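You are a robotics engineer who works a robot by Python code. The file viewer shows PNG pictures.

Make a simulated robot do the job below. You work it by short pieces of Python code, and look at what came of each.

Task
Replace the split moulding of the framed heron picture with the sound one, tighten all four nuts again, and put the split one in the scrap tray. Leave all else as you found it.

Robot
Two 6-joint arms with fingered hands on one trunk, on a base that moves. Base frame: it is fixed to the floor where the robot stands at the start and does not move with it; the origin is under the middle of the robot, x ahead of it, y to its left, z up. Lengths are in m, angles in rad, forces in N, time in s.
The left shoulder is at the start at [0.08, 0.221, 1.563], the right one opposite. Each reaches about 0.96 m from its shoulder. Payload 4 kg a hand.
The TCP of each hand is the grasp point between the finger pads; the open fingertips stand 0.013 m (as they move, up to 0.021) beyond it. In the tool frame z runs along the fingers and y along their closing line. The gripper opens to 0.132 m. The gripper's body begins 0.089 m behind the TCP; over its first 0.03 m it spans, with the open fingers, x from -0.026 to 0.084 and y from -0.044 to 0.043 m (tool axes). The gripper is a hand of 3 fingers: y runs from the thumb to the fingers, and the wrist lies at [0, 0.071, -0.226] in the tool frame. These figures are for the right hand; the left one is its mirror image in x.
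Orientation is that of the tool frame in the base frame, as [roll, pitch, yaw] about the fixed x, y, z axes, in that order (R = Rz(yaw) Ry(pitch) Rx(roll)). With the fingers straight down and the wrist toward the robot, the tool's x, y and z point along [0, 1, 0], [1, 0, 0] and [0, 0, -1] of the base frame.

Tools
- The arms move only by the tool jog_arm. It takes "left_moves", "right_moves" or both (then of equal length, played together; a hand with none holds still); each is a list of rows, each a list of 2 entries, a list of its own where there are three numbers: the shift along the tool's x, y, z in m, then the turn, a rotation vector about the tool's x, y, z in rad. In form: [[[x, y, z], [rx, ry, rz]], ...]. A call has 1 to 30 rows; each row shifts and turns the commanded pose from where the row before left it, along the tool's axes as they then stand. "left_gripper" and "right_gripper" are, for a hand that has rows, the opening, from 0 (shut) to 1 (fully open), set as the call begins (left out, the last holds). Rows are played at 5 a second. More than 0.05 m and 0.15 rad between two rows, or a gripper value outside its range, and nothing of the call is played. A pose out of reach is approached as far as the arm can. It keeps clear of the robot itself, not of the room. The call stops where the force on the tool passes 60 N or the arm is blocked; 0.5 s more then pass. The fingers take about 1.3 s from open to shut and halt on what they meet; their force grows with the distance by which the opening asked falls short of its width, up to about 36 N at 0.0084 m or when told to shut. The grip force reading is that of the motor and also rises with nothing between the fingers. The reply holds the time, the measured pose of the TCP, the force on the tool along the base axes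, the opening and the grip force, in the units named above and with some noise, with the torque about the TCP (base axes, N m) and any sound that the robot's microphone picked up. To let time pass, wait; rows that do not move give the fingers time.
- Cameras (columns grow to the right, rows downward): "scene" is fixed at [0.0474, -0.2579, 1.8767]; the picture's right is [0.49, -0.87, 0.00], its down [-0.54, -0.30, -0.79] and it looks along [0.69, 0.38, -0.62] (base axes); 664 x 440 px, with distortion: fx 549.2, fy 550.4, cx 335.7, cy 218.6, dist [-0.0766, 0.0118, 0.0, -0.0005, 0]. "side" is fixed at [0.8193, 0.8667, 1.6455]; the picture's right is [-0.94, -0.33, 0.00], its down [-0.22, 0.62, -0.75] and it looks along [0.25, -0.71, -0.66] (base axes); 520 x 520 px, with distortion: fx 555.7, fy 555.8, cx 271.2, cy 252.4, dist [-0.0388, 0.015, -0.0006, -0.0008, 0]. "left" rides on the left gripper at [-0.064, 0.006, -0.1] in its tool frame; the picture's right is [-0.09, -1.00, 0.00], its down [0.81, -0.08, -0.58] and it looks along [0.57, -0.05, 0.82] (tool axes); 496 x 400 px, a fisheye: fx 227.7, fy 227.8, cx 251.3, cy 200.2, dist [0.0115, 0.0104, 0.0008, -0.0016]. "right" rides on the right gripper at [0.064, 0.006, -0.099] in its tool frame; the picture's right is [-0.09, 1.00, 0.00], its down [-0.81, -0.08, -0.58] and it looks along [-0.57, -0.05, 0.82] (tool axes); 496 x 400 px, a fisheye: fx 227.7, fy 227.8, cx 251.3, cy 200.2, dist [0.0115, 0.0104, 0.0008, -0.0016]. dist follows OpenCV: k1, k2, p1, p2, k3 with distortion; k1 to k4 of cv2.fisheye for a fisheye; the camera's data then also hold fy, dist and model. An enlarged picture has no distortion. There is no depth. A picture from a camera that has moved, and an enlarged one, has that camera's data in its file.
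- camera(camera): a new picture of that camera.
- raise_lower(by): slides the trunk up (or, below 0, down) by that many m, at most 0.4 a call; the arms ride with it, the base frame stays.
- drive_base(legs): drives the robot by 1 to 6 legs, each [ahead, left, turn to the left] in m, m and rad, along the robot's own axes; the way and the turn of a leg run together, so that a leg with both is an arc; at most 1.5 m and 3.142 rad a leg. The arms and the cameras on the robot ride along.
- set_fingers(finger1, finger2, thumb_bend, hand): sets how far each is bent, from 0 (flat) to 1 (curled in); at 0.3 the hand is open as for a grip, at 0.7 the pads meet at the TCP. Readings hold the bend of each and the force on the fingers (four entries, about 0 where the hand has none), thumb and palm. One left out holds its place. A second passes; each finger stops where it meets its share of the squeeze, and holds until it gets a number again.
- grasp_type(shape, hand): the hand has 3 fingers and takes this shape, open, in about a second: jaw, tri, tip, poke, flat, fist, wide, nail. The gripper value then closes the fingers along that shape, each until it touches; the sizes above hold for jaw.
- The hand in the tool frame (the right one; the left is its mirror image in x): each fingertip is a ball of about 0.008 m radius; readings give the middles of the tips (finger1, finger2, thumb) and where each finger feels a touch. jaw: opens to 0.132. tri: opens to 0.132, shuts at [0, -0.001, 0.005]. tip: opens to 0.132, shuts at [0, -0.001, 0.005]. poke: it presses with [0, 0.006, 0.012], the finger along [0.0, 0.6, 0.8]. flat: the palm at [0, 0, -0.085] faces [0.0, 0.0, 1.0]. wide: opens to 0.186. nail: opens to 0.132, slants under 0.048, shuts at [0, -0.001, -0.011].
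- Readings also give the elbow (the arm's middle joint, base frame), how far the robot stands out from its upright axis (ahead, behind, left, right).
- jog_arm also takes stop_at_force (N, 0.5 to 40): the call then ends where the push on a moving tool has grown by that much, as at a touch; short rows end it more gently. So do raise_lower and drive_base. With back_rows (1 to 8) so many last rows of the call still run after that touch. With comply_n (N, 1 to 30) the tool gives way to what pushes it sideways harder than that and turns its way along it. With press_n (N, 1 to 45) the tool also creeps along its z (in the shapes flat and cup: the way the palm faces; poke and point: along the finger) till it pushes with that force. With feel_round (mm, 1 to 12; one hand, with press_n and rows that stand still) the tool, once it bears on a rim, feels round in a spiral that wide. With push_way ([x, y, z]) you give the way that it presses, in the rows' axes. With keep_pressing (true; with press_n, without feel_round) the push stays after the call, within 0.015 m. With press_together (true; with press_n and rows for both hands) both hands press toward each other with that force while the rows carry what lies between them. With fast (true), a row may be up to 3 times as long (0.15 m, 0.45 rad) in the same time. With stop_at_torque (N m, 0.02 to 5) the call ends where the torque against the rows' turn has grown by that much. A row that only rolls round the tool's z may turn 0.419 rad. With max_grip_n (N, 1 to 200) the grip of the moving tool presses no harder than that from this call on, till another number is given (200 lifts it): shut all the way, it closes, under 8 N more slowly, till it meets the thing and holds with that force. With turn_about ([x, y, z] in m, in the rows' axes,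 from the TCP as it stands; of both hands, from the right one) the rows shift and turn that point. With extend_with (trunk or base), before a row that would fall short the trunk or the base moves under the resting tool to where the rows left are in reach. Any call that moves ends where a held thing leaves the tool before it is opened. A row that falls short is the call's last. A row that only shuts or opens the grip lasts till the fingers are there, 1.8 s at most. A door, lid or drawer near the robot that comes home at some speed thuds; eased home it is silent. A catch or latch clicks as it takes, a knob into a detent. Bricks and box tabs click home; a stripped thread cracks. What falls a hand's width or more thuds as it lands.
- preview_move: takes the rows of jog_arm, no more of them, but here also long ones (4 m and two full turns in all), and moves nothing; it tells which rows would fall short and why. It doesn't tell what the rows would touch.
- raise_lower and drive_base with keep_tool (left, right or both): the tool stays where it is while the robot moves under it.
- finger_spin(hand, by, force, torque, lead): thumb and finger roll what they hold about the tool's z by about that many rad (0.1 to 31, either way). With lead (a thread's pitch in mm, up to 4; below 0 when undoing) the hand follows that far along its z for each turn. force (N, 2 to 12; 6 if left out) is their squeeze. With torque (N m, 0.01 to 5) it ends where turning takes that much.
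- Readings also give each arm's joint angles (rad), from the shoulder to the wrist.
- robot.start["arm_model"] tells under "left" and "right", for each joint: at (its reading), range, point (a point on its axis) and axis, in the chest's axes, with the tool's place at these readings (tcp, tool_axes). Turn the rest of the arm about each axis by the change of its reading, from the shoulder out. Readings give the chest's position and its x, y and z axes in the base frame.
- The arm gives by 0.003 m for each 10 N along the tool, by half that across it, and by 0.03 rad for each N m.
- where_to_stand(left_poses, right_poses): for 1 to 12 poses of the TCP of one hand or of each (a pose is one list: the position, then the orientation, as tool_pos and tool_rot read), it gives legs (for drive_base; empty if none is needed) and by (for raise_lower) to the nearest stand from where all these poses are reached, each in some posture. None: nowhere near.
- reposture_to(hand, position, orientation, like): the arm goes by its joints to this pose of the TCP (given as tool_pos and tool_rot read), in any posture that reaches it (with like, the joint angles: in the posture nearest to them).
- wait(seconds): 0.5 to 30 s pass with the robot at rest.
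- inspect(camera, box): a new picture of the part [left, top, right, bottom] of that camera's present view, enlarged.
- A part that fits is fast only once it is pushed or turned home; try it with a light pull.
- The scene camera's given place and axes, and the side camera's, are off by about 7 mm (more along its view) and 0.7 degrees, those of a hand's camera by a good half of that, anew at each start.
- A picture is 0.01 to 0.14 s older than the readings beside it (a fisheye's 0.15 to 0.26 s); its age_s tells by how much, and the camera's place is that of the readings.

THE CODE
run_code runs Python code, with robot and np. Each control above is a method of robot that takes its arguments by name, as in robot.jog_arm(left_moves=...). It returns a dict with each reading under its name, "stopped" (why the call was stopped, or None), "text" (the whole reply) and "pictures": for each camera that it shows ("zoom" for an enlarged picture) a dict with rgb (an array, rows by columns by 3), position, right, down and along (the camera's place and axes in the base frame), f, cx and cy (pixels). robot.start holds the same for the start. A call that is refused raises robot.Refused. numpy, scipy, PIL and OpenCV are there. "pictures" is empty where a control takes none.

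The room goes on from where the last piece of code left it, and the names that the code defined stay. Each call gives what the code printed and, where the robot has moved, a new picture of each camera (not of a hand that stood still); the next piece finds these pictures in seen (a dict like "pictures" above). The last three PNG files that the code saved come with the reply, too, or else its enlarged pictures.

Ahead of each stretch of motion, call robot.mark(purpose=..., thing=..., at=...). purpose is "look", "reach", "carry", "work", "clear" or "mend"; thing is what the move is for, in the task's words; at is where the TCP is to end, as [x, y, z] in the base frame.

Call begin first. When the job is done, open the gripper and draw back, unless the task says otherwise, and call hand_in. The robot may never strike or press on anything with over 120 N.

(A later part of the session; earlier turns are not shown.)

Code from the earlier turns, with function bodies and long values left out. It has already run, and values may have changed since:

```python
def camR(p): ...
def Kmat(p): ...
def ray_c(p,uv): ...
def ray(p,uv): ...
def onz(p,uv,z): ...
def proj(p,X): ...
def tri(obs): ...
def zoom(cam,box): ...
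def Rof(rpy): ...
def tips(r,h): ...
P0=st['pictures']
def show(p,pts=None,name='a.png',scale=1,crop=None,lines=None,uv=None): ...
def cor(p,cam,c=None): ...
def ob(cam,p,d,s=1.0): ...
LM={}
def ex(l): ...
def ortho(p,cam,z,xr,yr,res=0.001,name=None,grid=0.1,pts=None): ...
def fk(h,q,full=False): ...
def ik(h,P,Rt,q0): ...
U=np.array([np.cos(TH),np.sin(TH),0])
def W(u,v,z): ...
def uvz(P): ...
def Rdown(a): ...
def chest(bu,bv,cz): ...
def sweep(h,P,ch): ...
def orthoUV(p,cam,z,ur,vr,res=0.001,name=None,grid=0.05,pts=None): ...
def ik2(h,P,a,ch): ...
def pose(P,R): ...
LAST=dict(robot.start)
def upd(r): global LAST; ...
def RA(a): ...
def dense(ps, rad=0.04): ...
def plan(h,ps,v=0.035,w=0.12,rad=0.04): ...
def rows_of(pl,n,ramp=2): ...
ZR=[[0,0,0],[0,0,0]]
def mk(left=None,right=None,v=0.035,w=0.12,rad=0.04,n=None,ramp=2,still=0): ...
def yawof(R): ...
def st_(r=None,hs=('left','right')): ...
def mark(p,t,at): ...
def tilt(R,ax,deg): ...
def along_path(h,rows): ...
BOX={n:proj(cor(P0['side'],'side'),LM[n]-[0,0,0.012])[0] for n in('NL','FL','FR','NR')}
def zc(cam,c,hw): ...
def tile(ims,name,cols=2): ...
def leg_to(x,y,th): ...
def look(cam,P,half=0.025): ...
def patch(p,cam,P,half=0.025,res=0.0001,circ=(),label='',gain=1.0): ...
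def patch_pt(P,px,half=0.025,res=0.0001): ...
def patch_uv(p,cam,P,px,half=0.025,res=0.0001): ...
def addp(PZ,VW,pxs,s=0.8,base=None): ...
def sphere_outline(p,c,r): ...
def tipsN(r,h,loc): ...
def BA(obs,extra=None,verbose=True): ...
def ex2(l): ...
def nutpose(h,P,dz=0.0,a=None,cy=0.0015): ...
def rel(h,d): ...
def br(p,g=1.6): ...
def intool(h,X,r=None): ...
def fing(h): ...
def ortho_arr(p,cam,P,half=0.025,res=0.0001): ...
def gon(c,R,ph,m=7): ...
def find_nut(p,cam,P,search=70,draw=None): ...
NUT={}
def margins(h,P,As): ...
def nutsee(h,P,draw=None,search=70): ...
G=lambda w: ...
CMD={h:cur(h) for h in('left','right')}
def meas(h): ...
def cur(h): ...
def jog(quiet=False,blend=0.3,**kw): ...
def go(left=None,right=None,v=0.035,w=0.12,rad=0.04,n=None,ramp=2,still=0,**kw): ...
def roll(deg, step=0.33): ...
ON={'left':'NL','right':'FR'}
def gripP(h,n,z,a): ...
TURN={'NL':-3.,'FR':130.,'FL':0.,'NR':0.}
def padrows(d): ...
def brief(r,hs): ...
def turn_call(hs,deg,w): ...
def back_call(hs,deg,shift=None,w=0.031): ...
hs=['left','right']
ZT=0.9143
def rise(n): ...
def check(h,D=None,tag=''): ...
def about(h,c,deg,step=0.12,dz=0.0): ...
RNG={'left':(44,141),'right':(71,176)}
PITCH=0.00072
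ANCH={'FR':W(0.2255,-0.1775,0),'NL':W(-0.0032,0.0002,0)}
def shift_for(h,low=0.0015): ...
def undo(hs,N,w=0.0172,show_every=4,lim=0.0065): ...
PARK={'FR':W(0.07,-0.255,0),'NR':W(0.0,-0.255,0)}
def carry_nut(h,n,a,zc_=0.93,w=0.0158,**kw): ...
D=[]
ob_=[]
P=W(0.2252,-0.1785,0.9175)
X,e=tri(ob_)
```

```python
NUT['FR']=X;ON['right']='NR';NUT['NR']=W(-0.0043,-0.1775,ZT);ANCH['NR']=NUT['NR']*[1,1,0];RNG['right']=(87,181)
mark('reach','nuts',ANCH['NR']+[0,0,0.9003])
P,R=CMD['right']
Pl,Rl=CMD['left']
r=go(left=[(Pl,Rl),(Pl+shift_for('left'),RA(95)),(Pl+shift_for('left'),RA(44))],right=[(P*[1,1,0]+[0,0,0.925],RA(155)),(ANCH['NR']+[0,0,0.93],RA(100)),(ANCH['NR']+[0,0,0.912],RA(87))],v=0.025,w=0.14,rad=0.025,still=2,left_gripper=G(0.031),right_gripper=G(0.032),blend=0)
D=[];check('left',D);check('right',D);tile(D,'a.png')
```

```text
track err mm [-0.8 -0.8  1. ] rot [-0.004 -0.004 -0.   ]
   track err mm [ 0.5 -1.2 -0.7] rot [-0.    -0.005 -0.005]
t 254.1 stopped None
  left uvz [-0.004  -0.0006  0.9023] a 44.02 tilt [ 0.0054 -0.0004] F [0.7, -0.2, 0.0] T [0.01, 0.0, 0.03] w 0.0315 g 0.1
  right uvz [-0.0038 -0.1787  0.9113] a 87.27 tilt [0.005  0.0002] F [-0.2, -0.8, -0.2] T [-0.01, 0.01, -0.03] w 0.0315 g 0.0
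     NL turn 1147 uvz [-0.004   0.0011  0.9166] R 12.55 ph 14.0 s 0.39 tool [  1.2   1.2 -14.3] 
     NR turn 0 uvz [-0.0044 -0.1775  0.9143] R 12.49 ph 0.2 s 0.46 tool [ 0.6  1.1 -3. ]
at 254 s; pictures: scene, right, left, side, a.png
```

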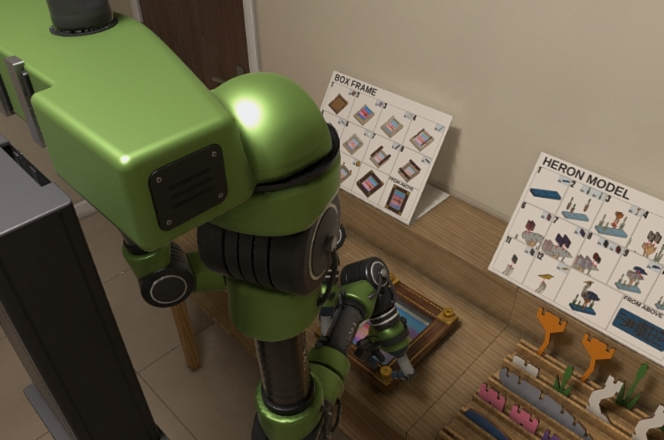

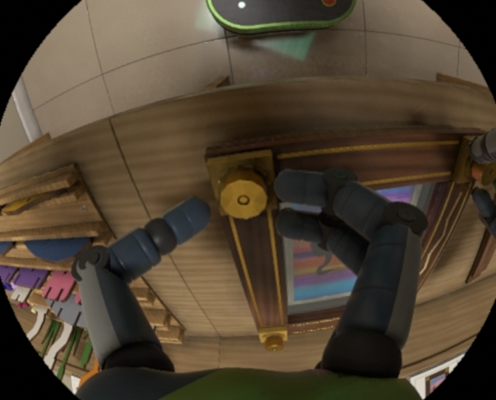

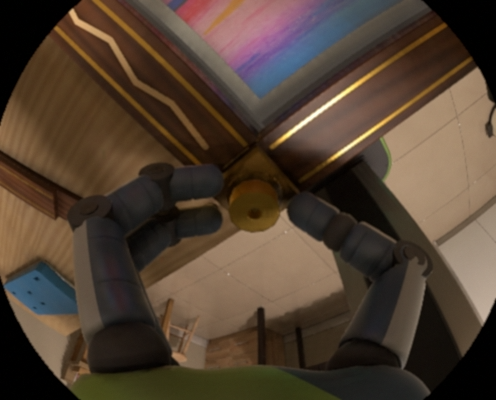

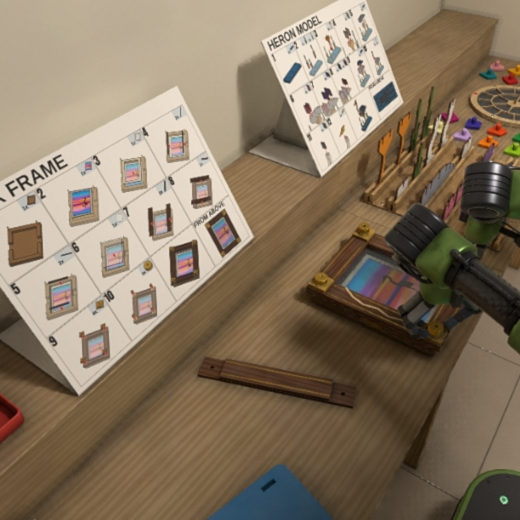

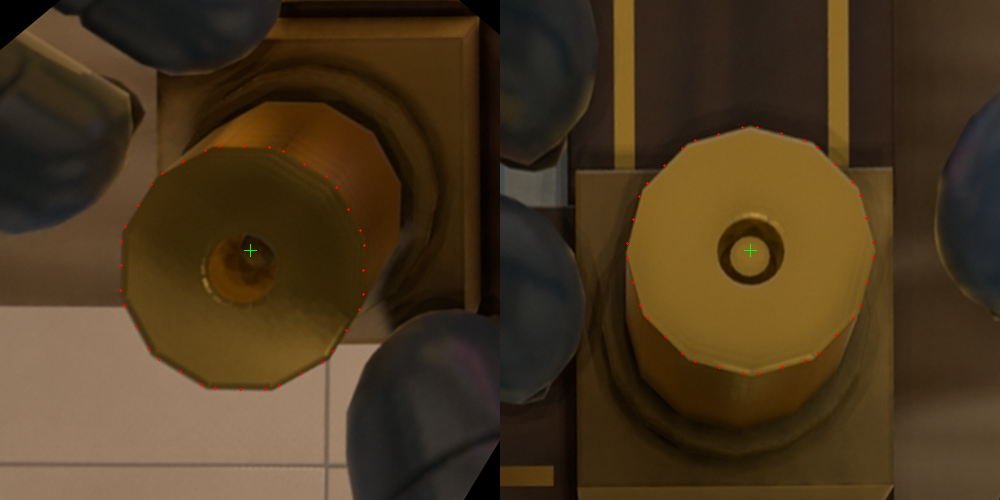

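```python
ANCH['NR']=W(-0.0045,-0.1778,0)
r=go(right=[(ANCH['NR']+[0,0,0.9005],RA(87))],v=0.008,blend=0)
mark('work','nuts',CMD['right'][0])
r=jog(quiet=True,blend=0,**padrows({'left':[ZR,ZR]+roll(14,0.12)+[ZR],'right':[ZR,ZR]+roll(14,0.12)+[ZR]}),left_gripper=G(0.0172),right_gripper=G(0.010),max_grip_n=15);brief(r,hs);fing('right')
D=[];check('right',D)
if abs(r['right_mean force'][2] if 'right_mean force' in r else r['right_ft_force'][2])<7:
    r=jog(quiet=True,blend=0,**padrows({'left':roll(83,0.2),'right':roll(80,0.2)}));brief(r,hs)
    TURN['NL']+=97;TURN['NR']+=94
    r=back_call(hs,{'left':-97,'right':-94},{h:shift_for(h) for h in hs})
    check('left',D);check('right',D)
tile(D,'a.png',3)
```

```text
track err mm [ 0.3 -0.7  0.1] rot [-0.    -0.004 -0.007]
t 255.4 stopped None
  right uvz [-0.0042 -0.1785  0.9006] a 87.39 tilt [0.004  0.0002] F [-0.8, 0.0, -0.5] T [-0.01, 0.0, -0.01] w 0.0315 g 0.0
t 258.9   | l e [-0.9 -0.8  1.2] F [-1.  -1.1  0.6] Tz 0.01 w 0.0163 f [0.  0.5 1.4] | r e [-0.4 -0.7 -0.3] F [-3.1 -3.9  0.2] Tz -0.14 w 0.0170 f [ 3.5  6.4 13.8] 
right {'bend': [0.72, 0.71, 0.51], 'finger forces': [3.5, 6.4, 0.0, 0.0, 13.8, 0.0], 'fingertips': [[0.0116, 0.0135, -0.0122], [-0.0121, 0.0155, -0.0127], [-0.0001, -0.0151, -0.0141]], 'touch': [[0.0067, 0.0086, -0.005], [-0.0063, 0.0097, -0.0058], [-0.001, -0.0127, -0.0138]]}
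     NR turn 0 uvz [-0.0048 -0.1781  0.9143] R 12.48 ph 11.6 s 0.36 tool [ -0.2   0.5 -14.1] 
t 261.3   | l e [-0.4 -0.6  0.9] F [0.5 0.9 0.6] Tz -0.03 w 0.0151 f [2.1 1.4 1. ] | r e [ 1.3 -2.7 -0.6] F [-0.7 -9.   3. ] Tz -0.01 w 0.0168 f [ 5.4  5.2 12.9] 
     NL turn 1244 uvz [-0.0055  0.0011  0.9168] R 12.60 ph 0.3 s 0.39 tool [  2.1   0.6 -14.1] 
     NR turn 94 uvz [-0.004  -0.1782  0.9145] R 12.57 ph 4.5 s 0.48 tool [ -1.8  -0.9 -14.4]
at 265 s; pictures: scene, right, side, a.png
```

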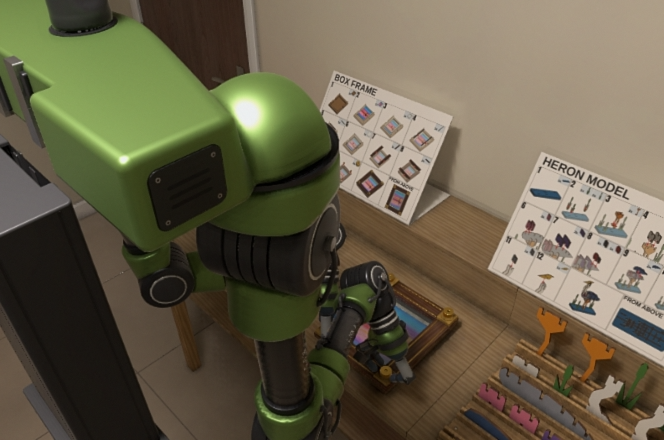

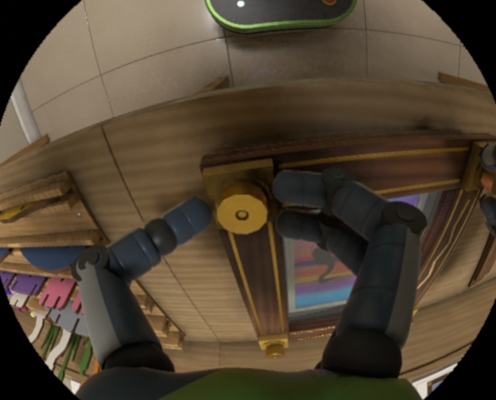

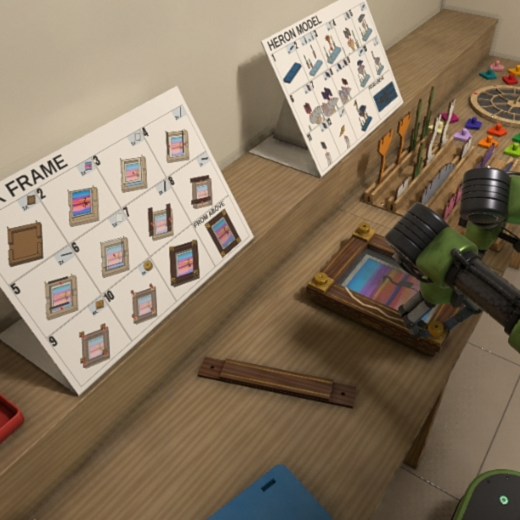

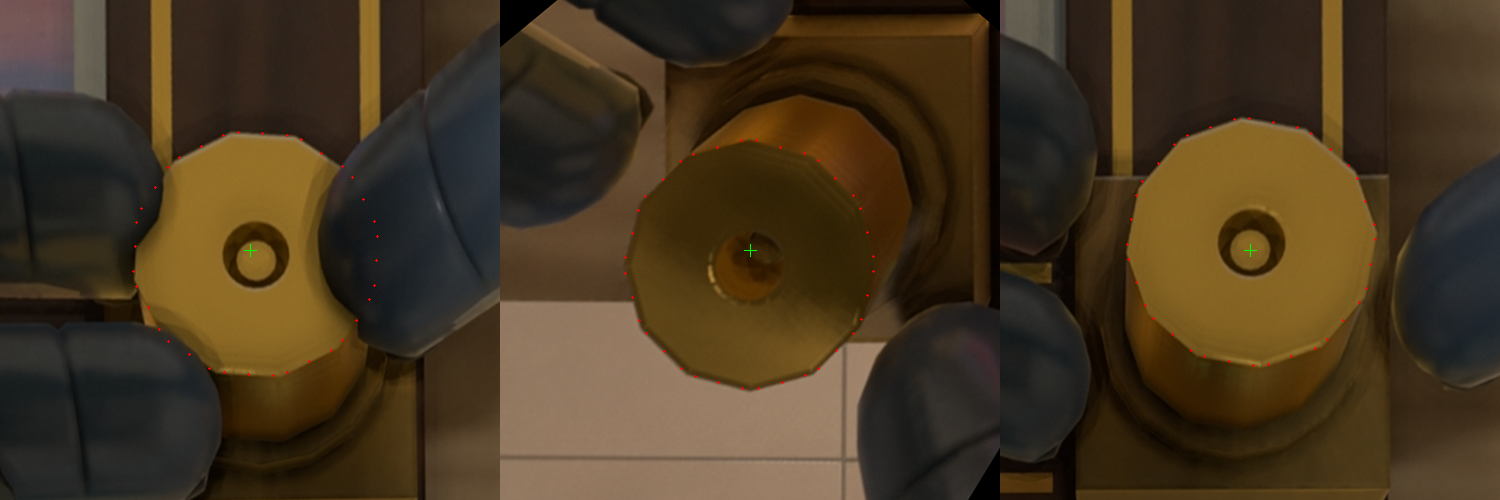

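```python
def rise(n): return min(PITCH*TURN[n]/360,0.0033)
def gap(n,cam='side',D=None):
    # nut top against the stud's place, by the fixed camera
    P=NUT[n]*[1,1,0]+[0,0,ZT+rise(n)];p=look(cam,P);X,R_,ph,s=find_nut(p,cam,P,70,D);print('   ',cam,n,uvz(X),'R %.2f ph %.1f s %.2f'%(R_*1e3,ph,s));return X
undo(hs,3,w=0.0168,show_every=1)
D=[show(br(zc('side',BOX['NL'],30),1.2),None,None)];gap('NL','side',D);tile(D,'b.png')
```

```text
t 268.1   | l e [0.8 0.6 0.8] F [2.4 5.1 1.9] Tz -0.05 w 0.0181 f [5.6 1.4 1.9] | r e [ 1.8  0.  -0.3] F [ 1.3 -3.   0.4] Tz 0.00 w 0.0188 f [1.4 3.6 7. ] 
     NL turn 1341 uvz [-0.0035  0.0011  0.917 ] R 12.55 ph 0.5 s 0.39 tool [  1.9   1.6 -14.4] 
     NR turn 188 uvz [-0.0044 -0.1768  0.9147] R 12.53 ph 7.5 s 0.48 tool [ -1.    0.3 -13.9] 
t 274.2   | l e [1.6 2.  0.9] F [1.2 3.1 0. ] Tz -0.04 w 0.0177 f [2.8 0.7 0.5] | r e [ 0.8 -0.6  0.6] F [ 1.7 -3.8 -0.4] Tz 0.02 w 0.0183 f [1.2 2.8 7.2] 
     NL turn 1438 uvz [-0.0046  0.0029  0.9172] R 12.55 ph 26.1 s 0.39 tool [  2.9   1.1 -15.4] 
     NR turn 282 uvz [-0.0062 -0.1769  0.9149] R 12.59 ph 10.3 s 0.47 tool [ -0.1   0.5 -14.3] 
t 280.8   | l e [1.9 1.2 0.1] F [4.1 7.2 2. ] Tz -0.08 w 0.0173 f [6.2 2.1 1.7] | r e [1.6 0.7 0.2] F [ 1.4 -2.8  0.6] Tz -0.02 w 0.0181 f [1.8 2.  6.4] 
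     NL turn 1535 uvz [-0.005   0.0031  0.9174] R 12.64 ph 4.9 s 0.40 tool [  2.5   2.1 -15.8] 
     NR turn 376 uvz [-0.0044 -0.1766  0.9151] R 12.51 ph 13.3 s 0.48 tool [ -2.    0.9 -14.7] 
    side NL [-0.0045  0.0018  0.9174] R 12.50 ph 4.1 s 0.35
at 285 s; pictures: scene, side, a.png, b.png
```

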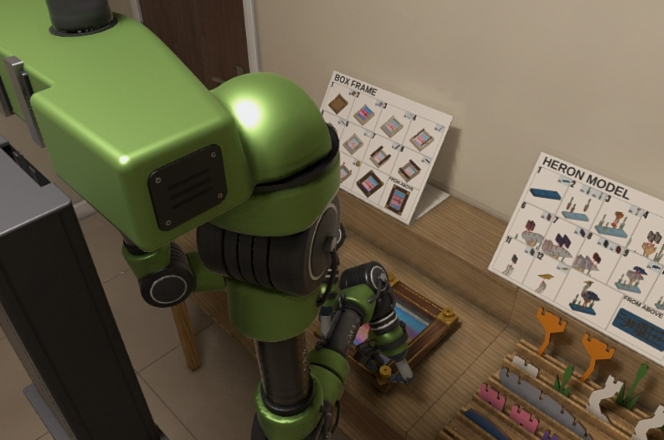

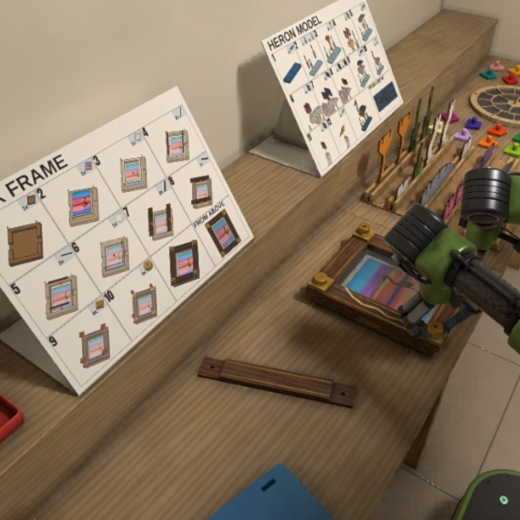

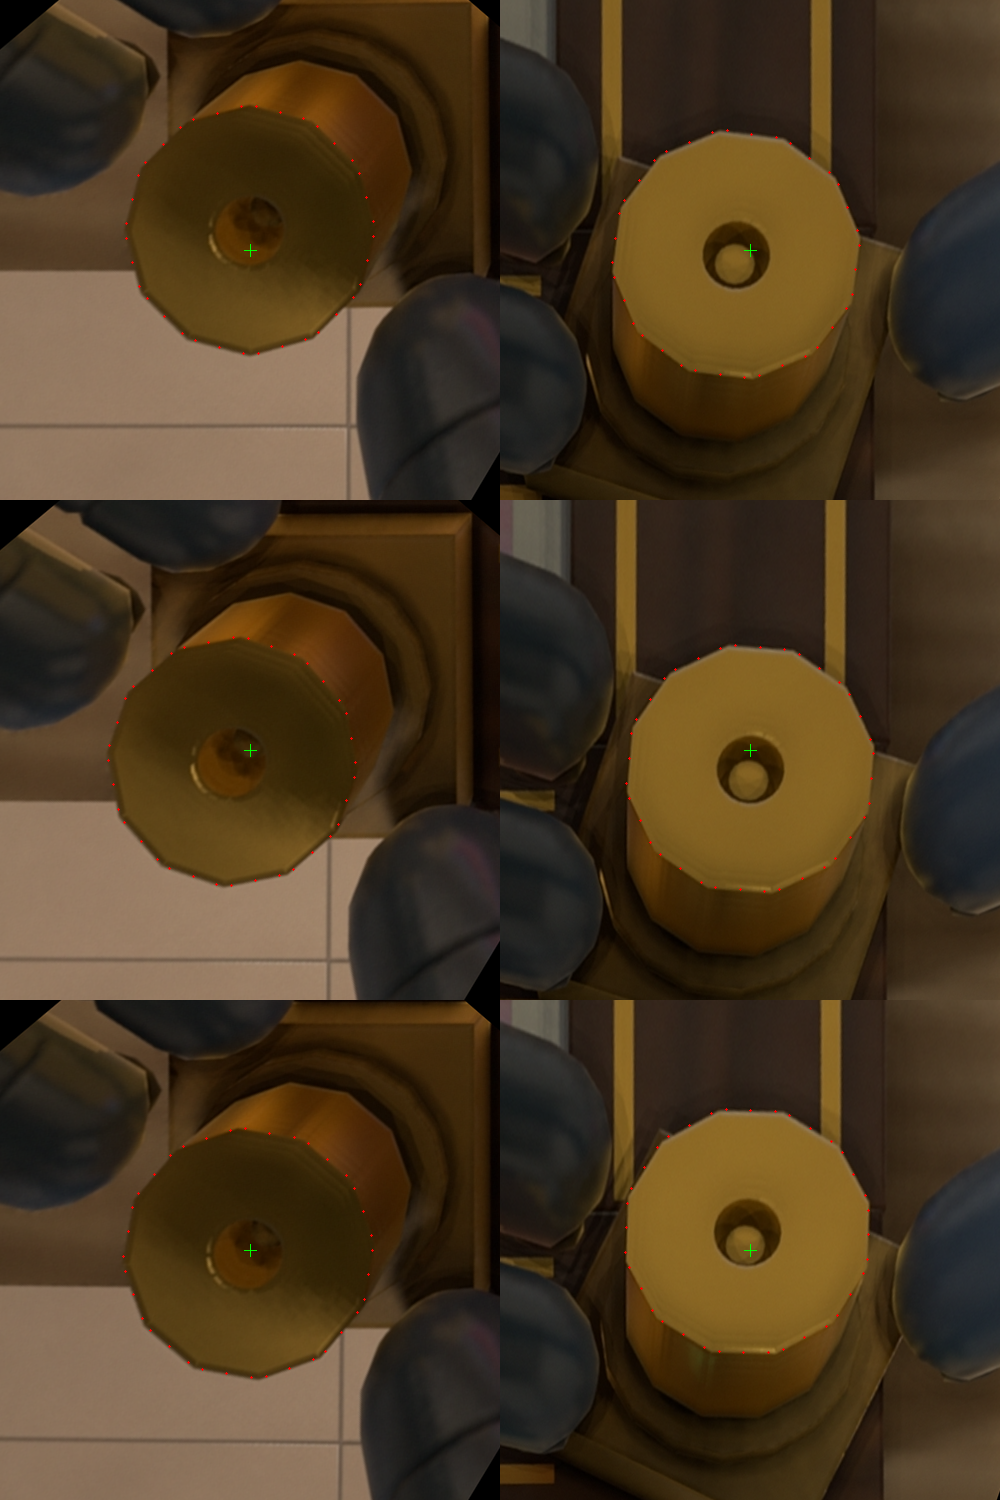

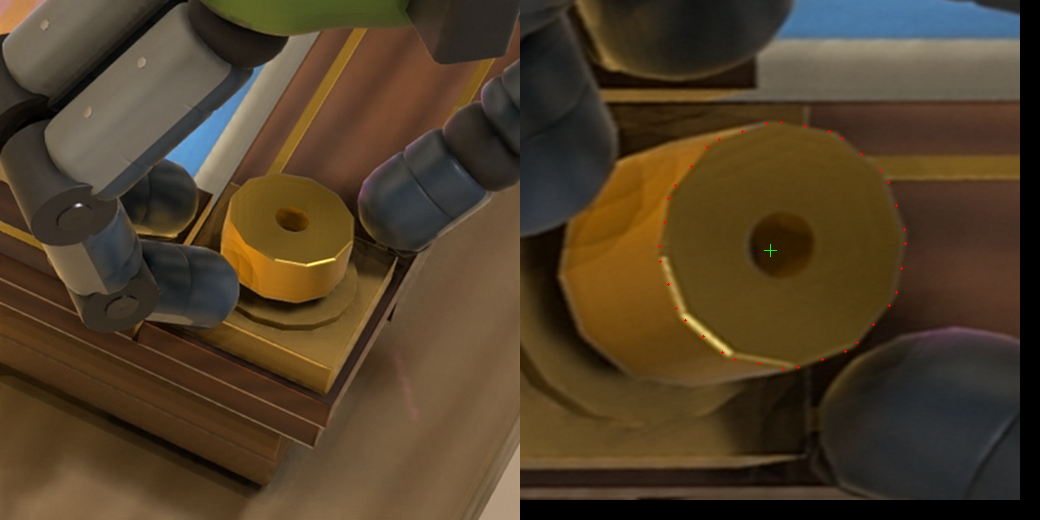

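```python
ZLOW={'left':0.9005,'right':0.9022}
def shift_for(h,low=0.0015):
    n=ON[h];P,R=CMD[h];e=(ANCH[n]-P)*[1,1,0]
    dz=ZLOW[h]+max(0,rise(n)-low)-P[2]
    return (e if np.linalg.norm(e)>0.0005 else e*0)+[0,0,dz if abs(dz)>0.0008 else 0]
ANCH['NL']=W(-0.0045,0.0012,0)
r=go(left=[(CMD['left'][0]+shift_for('left'),CMD['left'][1])],right=[(CMD['right'][0]+shift_for('right'),CMD['right'][1])],n=1,blend=0)
r=turn_call(hs,{'left':90,'right':94},{'left':0.0150,'right':0.0168})
mark('carry','nuts',CMD['left'][0]+[0,0,0.02])
r=jog(left_moves=[[[0,0,-0.002],[0,0,0]]]*3+[ZR,ZR],stop_at_force=3.5,blend=0);fing('left')
D=[show(br(zoom('left',[190,140,310,260]),1.4),None,None),show(br(zc('side',BOX['NL'],30)),None,None)]
tile(D,'a.png')
```

```text
track err mm [0.3 0.1 0.8] rot [-0.001 -0.006 -0.001]
   track err mm [-0.6  0.6 -0.2] rot [-0.004 -0.005 -0.004]
t 285.7 stopped None
  left uvz [-0.0042  0.0013  0.9021] a 44.07 tilt [ 0.0046 -0.0039] F [0.0, 0.0, 0.1] T [-0.02, 0.0, 0.01] w 0.0312 g 0.0
  right uvz [-0.0051 -0.1772  0.902 ] a 87.22 tilt [0.0052 0.0033] F [0.7, 0.1, -0.1] T [0.01, -0.01, 0.01] w 0.0308 g 0.0
t 288.3   | l e [0.9 1.2 1. ] F [3.7 3.7 0.9] Tz -0.01 w 0.0185 f [ 7.   6.7 11. ] | r e [ 0.6  2.3 -0.7] F [ 1.4 -0.8  0.3] Tz -0.04 w 0.0183 f [2.  2.8 5.8] 
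   track err mm [-0.8  0.1 -0.2] rot [0.002 0.002 0.   ]
t 289.9 stopped None
  left uvz [-0.0053  0.0013  0.9071] a 133.98 tilt [-0.0003 -0.0025] F [0.3, 0.2, -0.7] T [0.03, 0.04, 0.03] w 0.0148 g 2.2
left {'mean force': [0.93, 0.88, -0.36], 'bend': [0.71, 0.71, 0.52], 'finger forces': [1.6, 0.9, 0.1, 0.0, 1.3, 0.0], 'fingertips': [[-0.0122, 0.0157, -0.0123], [0.0121, 0.0145, -0.0105], [-0.0002, -0.0151, -0.0125]], 'touch': [[-0.0066, 0.01, -0.0049], [0.0069, 0.0119, -0.0104], [0.0014, -0.0096, -0.012]]}
at 290 s; pictures: scene, right, left, side, a.png
```

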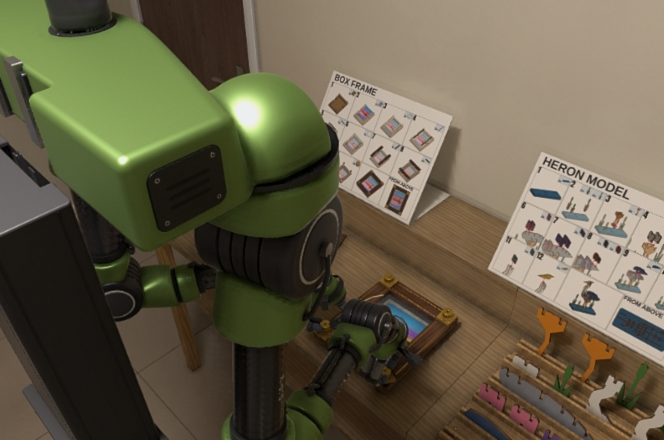

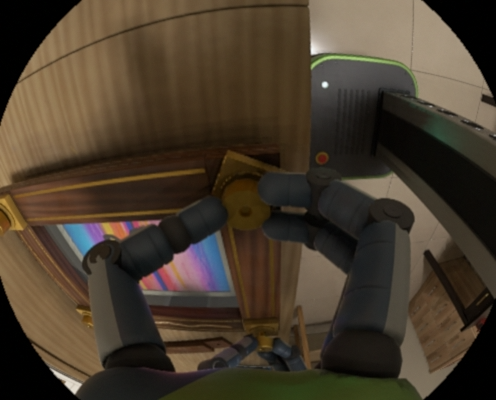

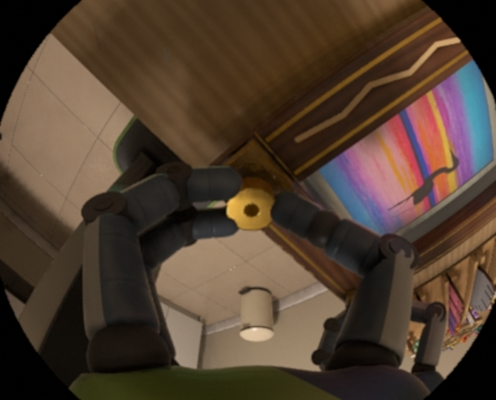

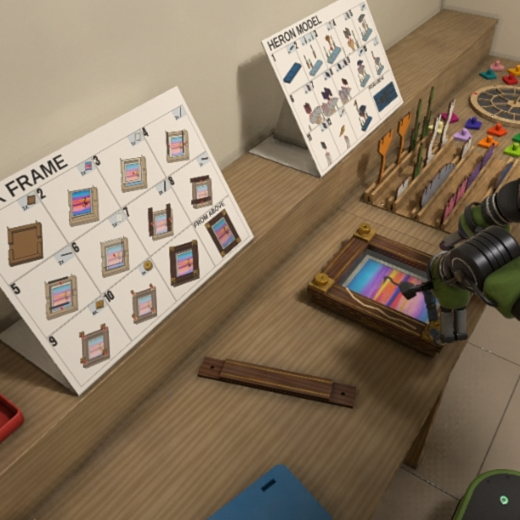

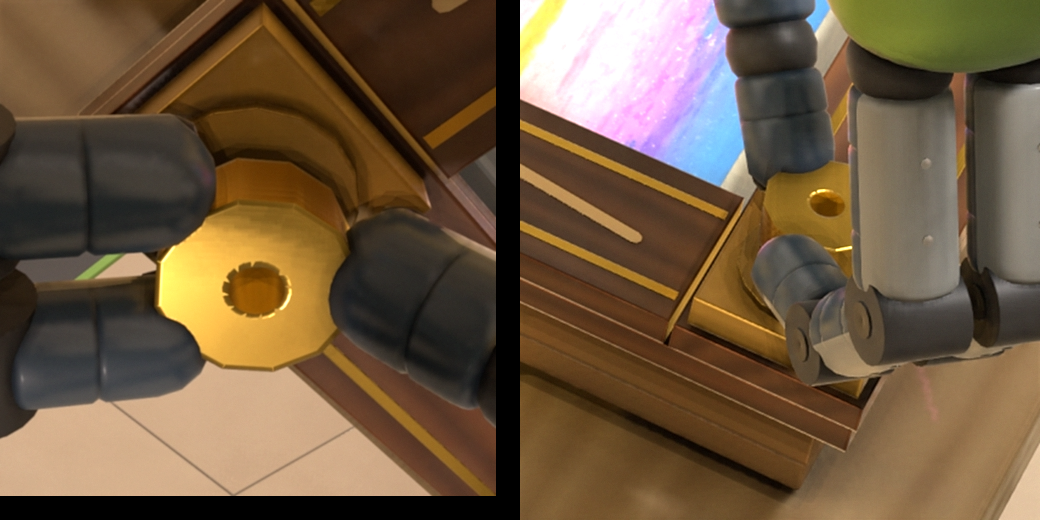

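```python
PARK.update(NL=W(0.0,0.17,0),FL=W(0.0,0.25,0))
print(margins('left',PARK['NL']+[0,0,0.85],[90,100,110]),margins('left',PARK['FL']+[0,0,0.85],[90,100,110]),margins('left',PARK['FL']+[0,0,0.93],[90,100,110]))
def carry_path(h,n,a,zc_=0.935,zend=0.857):
    P,R=CMD[h];T=PARK[n]
    return [(P*[1,1,0]+[0,0,zc_],R),(T+[0,0,zc_-0.02],RA(a)),(T+[0,0,zend],RA(a))]
mark('carry','nuts',PARK['NL']+[0,0,0.85])
r=go(left=carry_path('left','NL',100),v=0.022,w=0.13,rad=[0.012,0.03],ramp=3,still=1);fing('left')
D=[show(br(zoom('left',[170,120,330,280]),1.4),None,None),show(br(look('side',PARK['NL']+[0,0,0.87],0.06),1.3),None,None)]
tile(D,'a.png')
```

```text
{90: 0.42, 100: 0.53, 110: 0.64} {90: 0.28, 100: 0.38, 110: 0.49} {90: 0.09, 100: 0.2, 110: 0.31}
   track err mm [-1.2 -0.3 -0.2] rot [-0.003  0.    -0.006]
t 294.3 stopped None
  left uvz [-0.0012  0.1697  0.8568] a 100.34 tilt [-0.0005  0.0026] F [0.0, -0.3, -0.8] T [0.02, -0.02, -0.02] w 0.0137 g 0.0
left {'bend': [0.71, 0.71, 0.52], 'finger forces': [0.3, 0.8, 0.1, 0.0, 0.7, 0.1], 'fingertips': [[-0.0121, 0.0167, -0.0103], [0.0118, 0.0156, -0.0101], [-0.0002, -0.0151, -0.0125]], 'touch': [[-0.0078, 0.011, -0.0109], [0.0063, 0.0119, -0.0066], [0.0012, -0.0087, -0.0122]]}
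at 294 s; pictures: scene, left, side, a.png
```

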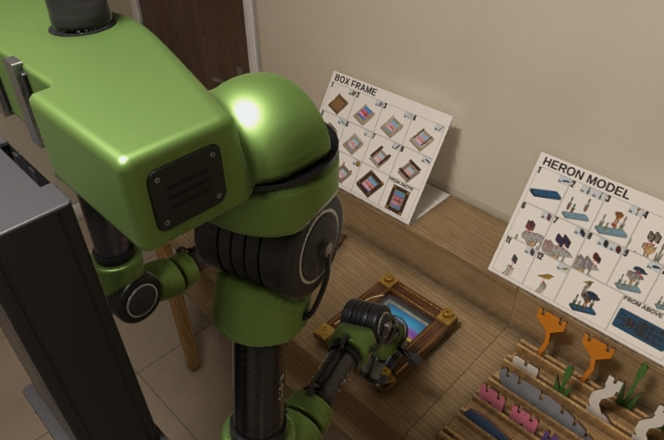

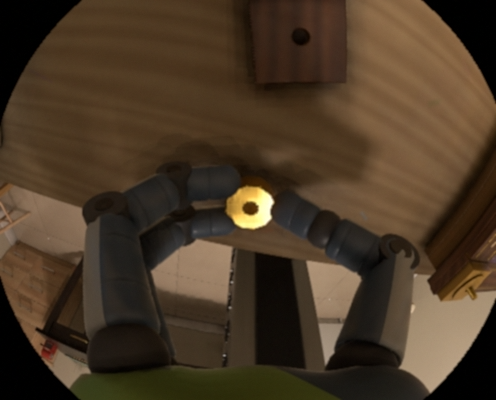

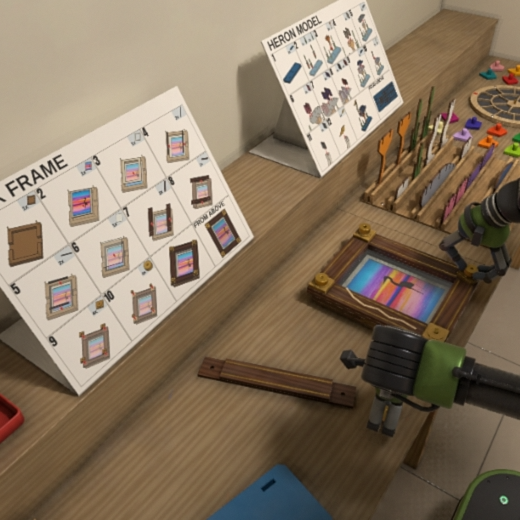

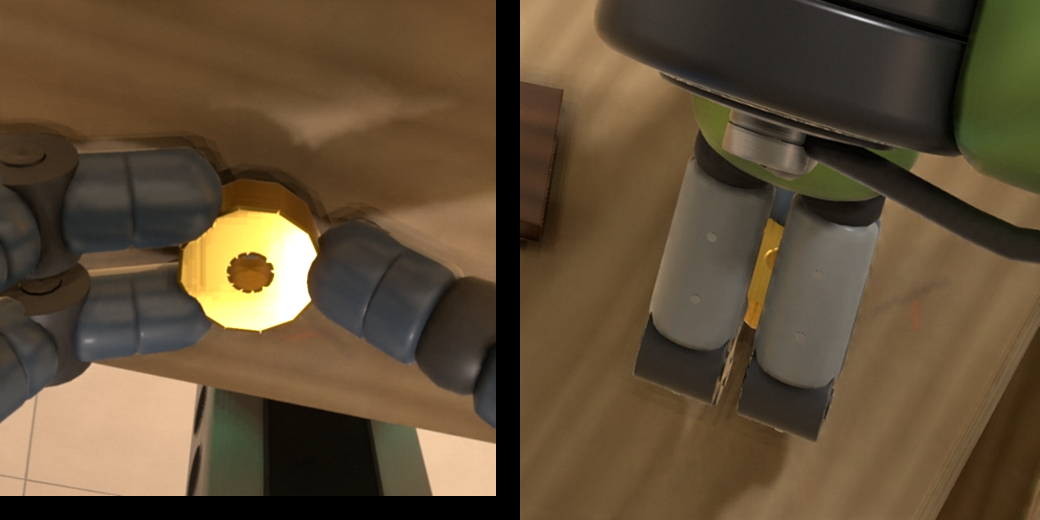

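```python
r=jog(left_moves=[[[0,0,0.002],[0,0,0]]]*5,stop_at_force=2.0);fing('left')
print(uvz(CMD['left'][0]))
```

```text
track err mm [ 1.1 -0.5  1.4] rot [ 0.     0.    -0.004]
t 295.7 stopped None
  left uvz [0.0008 0.1694 0.8483] a 100.34 tilt [-0.0001  0.0006] F [-1.3, -0.6, 1.8] T [-0.02, 0.05, 0.01] w 0.0139 g 0.6
left {'bend': [0.71, 0.71, 0.52], 'finger forces': [0.4, 0.8, 0.0, 0.0, 1.8, 0.0], 'fingertips': [[-0.0121, 0.0167, -0.0103], [0.0118, 0.0156, -0.0101], [-0.0002, -0.0151, -0.0125]], 'touch': [[-0.0072, 0.0103, -0.0106], [0.0072, 0.0115, -0.0072], [-0.0001, -0.0121, -0.0061]]}
[-0.      0.1698  0.8473]
at 296 s; pictures: scene, left, side
```

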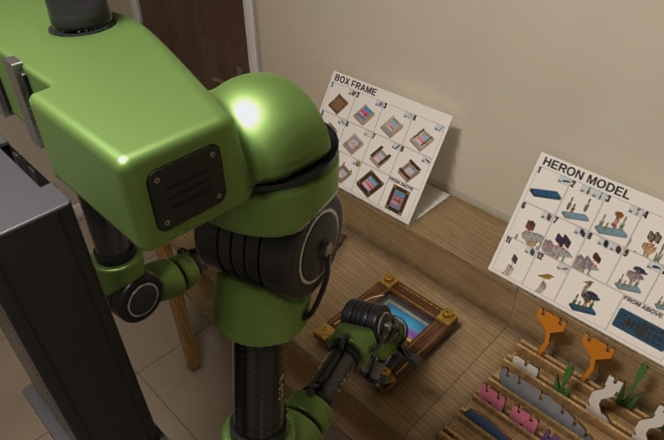

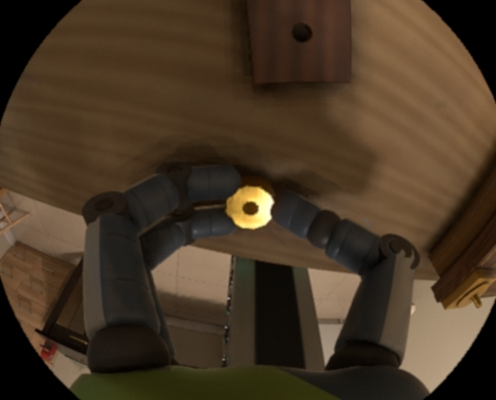

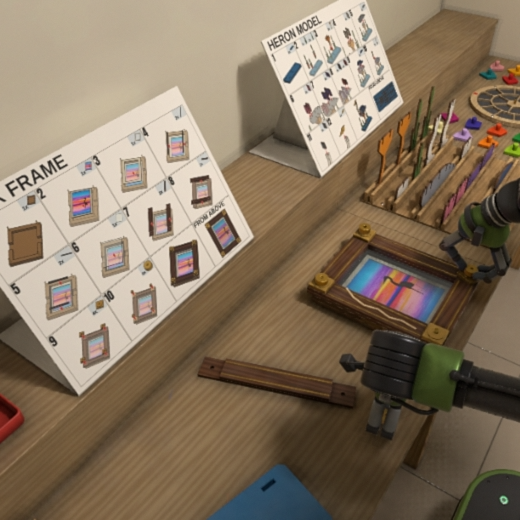

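```python
NUT['FL']=LM['FL']-0.004*U;NUT['FL']=gap('FL');ANCH['FL']=NUT['FL']*[1,1,0]
print(margins('left',ANCH['FL']+[0,0,0.9015],[40,50,55,60,140,150,155]))
c=np.array(LAST['chest position']);Rc=np.array(LAST['chest axes']).T
for a in(50,60,70): print(a,ik(  'left',Rc.T@(ANCH['FL']+[0,0,0.9015]-c),Rc.T@RA(a),np.array([-0.3,0.5,0,0.9,0.1,-1.5,1.2]))[0])
```

```text
side FL [0.2226 0.0024 0.9143] R 12.63 ph 29.5 s 0.37
{40: 'X', 50: 'X', 55: 'X', 60: 0.18, 140: 0.42, 150: 0.16, 155: 0.03}
50 [-0.231   0.8929  0.      0.2113  0.6114 -1.4761  0.9187]
60 [-0.2226  0.8862  0.      0.2113  0.6718 -1.3963  1.0391]
70 [-0.218   0.7207  0.      0.5391  0.7    -1.4226  1.2666]
at 296 s; pictures: 456_zoom.png
```

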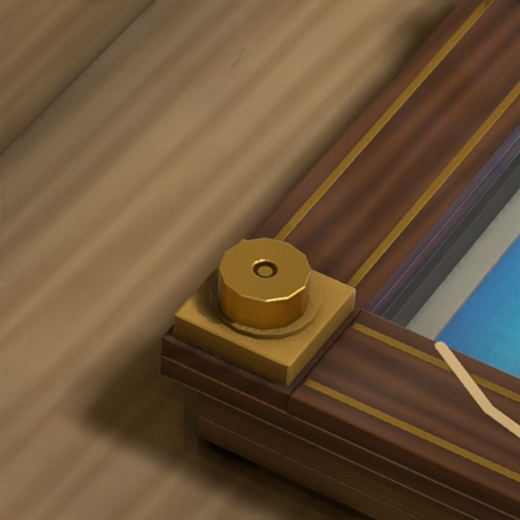

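```python
ON['left']='FL';RNG['left']=(69,151);ZLOW['left']=0.9005
mark('clear','nuts',PARK['NL']+[0,0,0.87])
r=jog(quiet=True,left_moves=[[[0,0,-0.0012],[0,0,0]],ZR],right_moves=[ZR,ZR],left_gripper=G(0.032),right_gripper=G(0.031),blend=0)
P,R=CMD['left'];Pr,Rr=CMD['right']
mark('reach','nuts',ANCH['FL']+[0,0,0.9005])
r=go(left=[(P*[1,1,0]+[0,0,0.885],R),(W(0.12,0.09,0.935),RA(82)),(ANCH['FL']+[0,0,0.93],RA(71)),(ANCH['FL']+[0,0,0.913],RA(69))],right=[(Pr,RA(87))],v=0.03,w=0.14,rad=[0.018,0.05,0.012],still=2,blend=0)
D=[];check('left',D);check('right',D)
P=PARK['NL']+[0,0,0.862];p=look('side',P);X,R_,ph,s=find_nut(p,'side',P,90,D);print('parked',uvz(X),R_,s);PARK['NL']=X*[1,1,0]
tile(D,'a.png',3)
```

```text
track err mm [-1.  -0.7  0.6] rot [0.002 0.004 0.001]
   track err mm [0.9 0.8 0.8] rot [-0.003 -0.004 -0.007]
t 299.9 stopped None
  left uvz [0.2216 0.0017 0.9136] a 68.94 tilt [-0.0043 -0.    ] F [-0.2, 0.1, -0.5] T [0.04, 0.02, 0.02] w 0.0317 g 0.1
  right uvz [-0.0036 -0.177   0.903 ] a 87.39 tilt [0.0041 0.0024] F [0.1, 0.1, 0.0] T [-0.02, 0.0, 0.01] w 0.0305 g 0.0
     FL turn 0 uvz [0.224  0.0042 0.9143] R 12.23 ph 0.7 s 0.49 tool [-1.3  3.2 -0.7] 
     NR turn 470 uvz [-0.0059 -0.1776  0.9152] R 12.57 ph 17.9 s 0.50 tool [  2.3  -0.6 -12.3] 
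parked [-0.0012  0.1731  0.862 ] 0.012388617145611352 0.3404111109950826
at 300 s; pictures: scene, right, left, side, a.png
```

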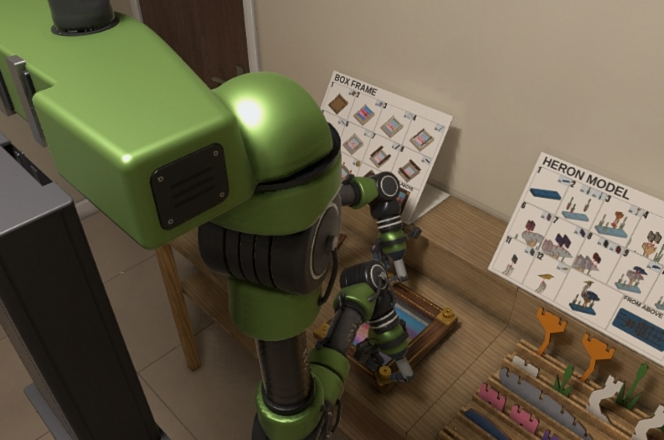

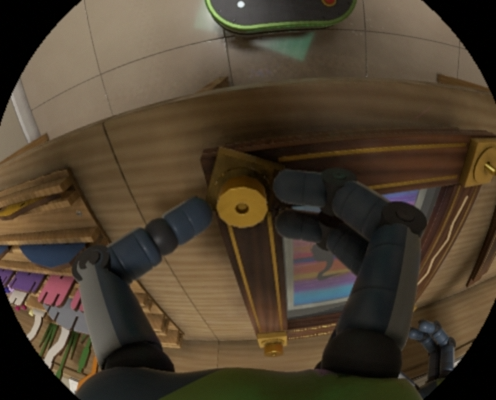

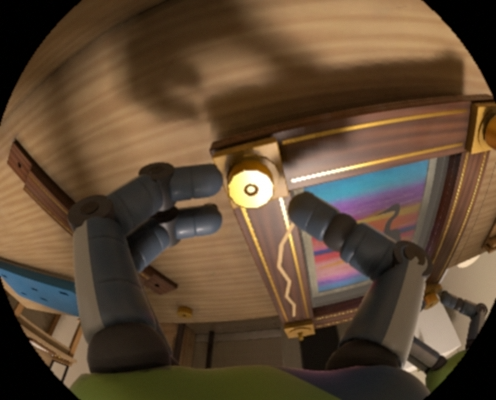

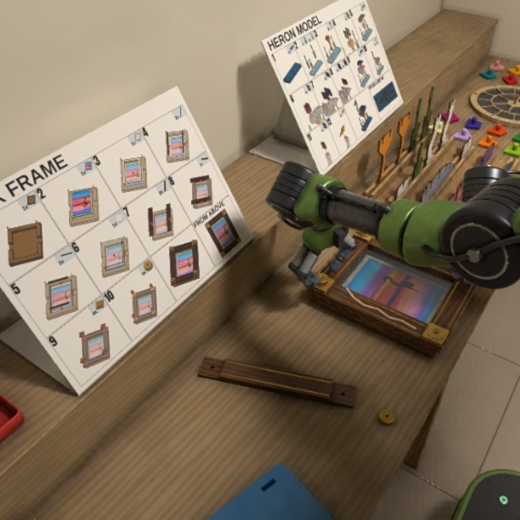

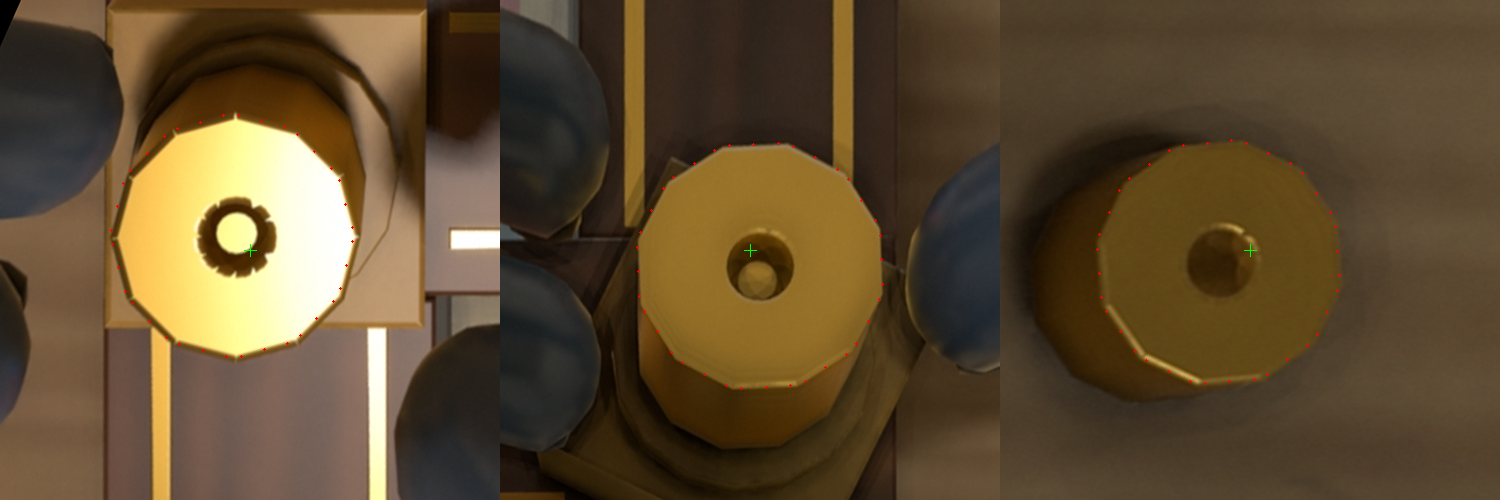

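```python
ANCH['FL']=W(0.2240,0.0036,0);ANCH['NR']=W(-0.0052,-0.1778,0)
r=go(left=[(ANCH['FL']+[0,0,0.9003],RA(69))],v=0.008,blend=0)
mark('work','nuts',CMD['left'][0])
r=jog(quiet=True,blend=0,**padrows({'left':[ZR,ZR]+roll(14,0.12)+[ZR],'right':[ZR,ZR]+roll(14,0.12)+[ZR]}),left_gripper=G(0.010),right_gripper=G(0.0168),max_grip_n=15);brief(r,hs);fing('left')
D=[];X,R_,ph,s=check('left',D)
if abs(r['left_ft_force'][2])<7:
    r=jog(quiet=True,blend=0,**padrows({'left':roll(68,0.2),'right':roll(80,0.2)}));brief(r,hs)
    TURN['FL']+=82;TURN['NR']+=94;ZLOW['left']=0.9015
    r=back_call(hs,{'left':-82,'right':-94},{h:shift_for(h) for h in hs})
    check('left',D);check('right',D)
tile(D,'a.png',3)
```

```text
track err mm [-0.4 -0.   1. ] rot [0.002 0.002 0.   ]
t 301.7 stopped None
  left uvz [0.2236 0.0036 0.9013] a 69.00 tilt [-0.0024 -0.0008] F [0.6, 0.7, -1.0] T [-0.02, 0.0, -0.01] w 0.0317 g 0.0
t 304.5   | l e [ 0.4 -0.5  1.2] F [ 2.8 -1.7 -0.3] Tz -0.15 w 0.0169 f [11.3  6.1 12.2] | r e [-0.2 -0.9  0.5] F [-1.8 -1.8  0.7] Tz -0.03 w 0.0176 f [3.3 1.5 6.3] 
left {'bend': [0.72, 0.71, 0.49], 'finger forces': [11.3, 6.1, 0.0, 0.0, 12.2, 0.0], 'fingertips': [[-0.012, 0.0155, -0.0107], [0.0116, 0.0151, -0.0113], [0.0006, -0.0185, -0.0126]], 'touch': [[-0.0071, 0.009, -0.0054], [0.0073, 0.01, -0.0045], [-0.001, -0.01, -0.0131]]}
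     FL turn 0 uvz [0.2243 0.0025 0.9143] R 11.87 ph 10.0 s 0.51 tool [ -0.   -0.5 -12.8] 
t 306.7   | l e [-0.1 -0.2  1.3] F [2.4 0.6 1. ] Tz -0.04 w 0.0170 f [10.2  7.1 13.5] | r e [ 1.1 -0.5 -0.4] F [1.1 1.6 2.3] Tz -0.04 w 0.0173 f [2.7 3.6 5.1] 
     FL turn 82 uvz [0.2242 0.0022 0.9145] R 12.05 ph 20.4 s 0.58 tool [ -1.6   0.8 -11.9] 
     NR turn 564 uvz [-0.0053 -0.1783  0.9154] R 12.62 ph 19.0 s 0.49 tool [  0.7  -0.9 -13.2]
at 310 s; pictures: scene, left, side, a.png
```

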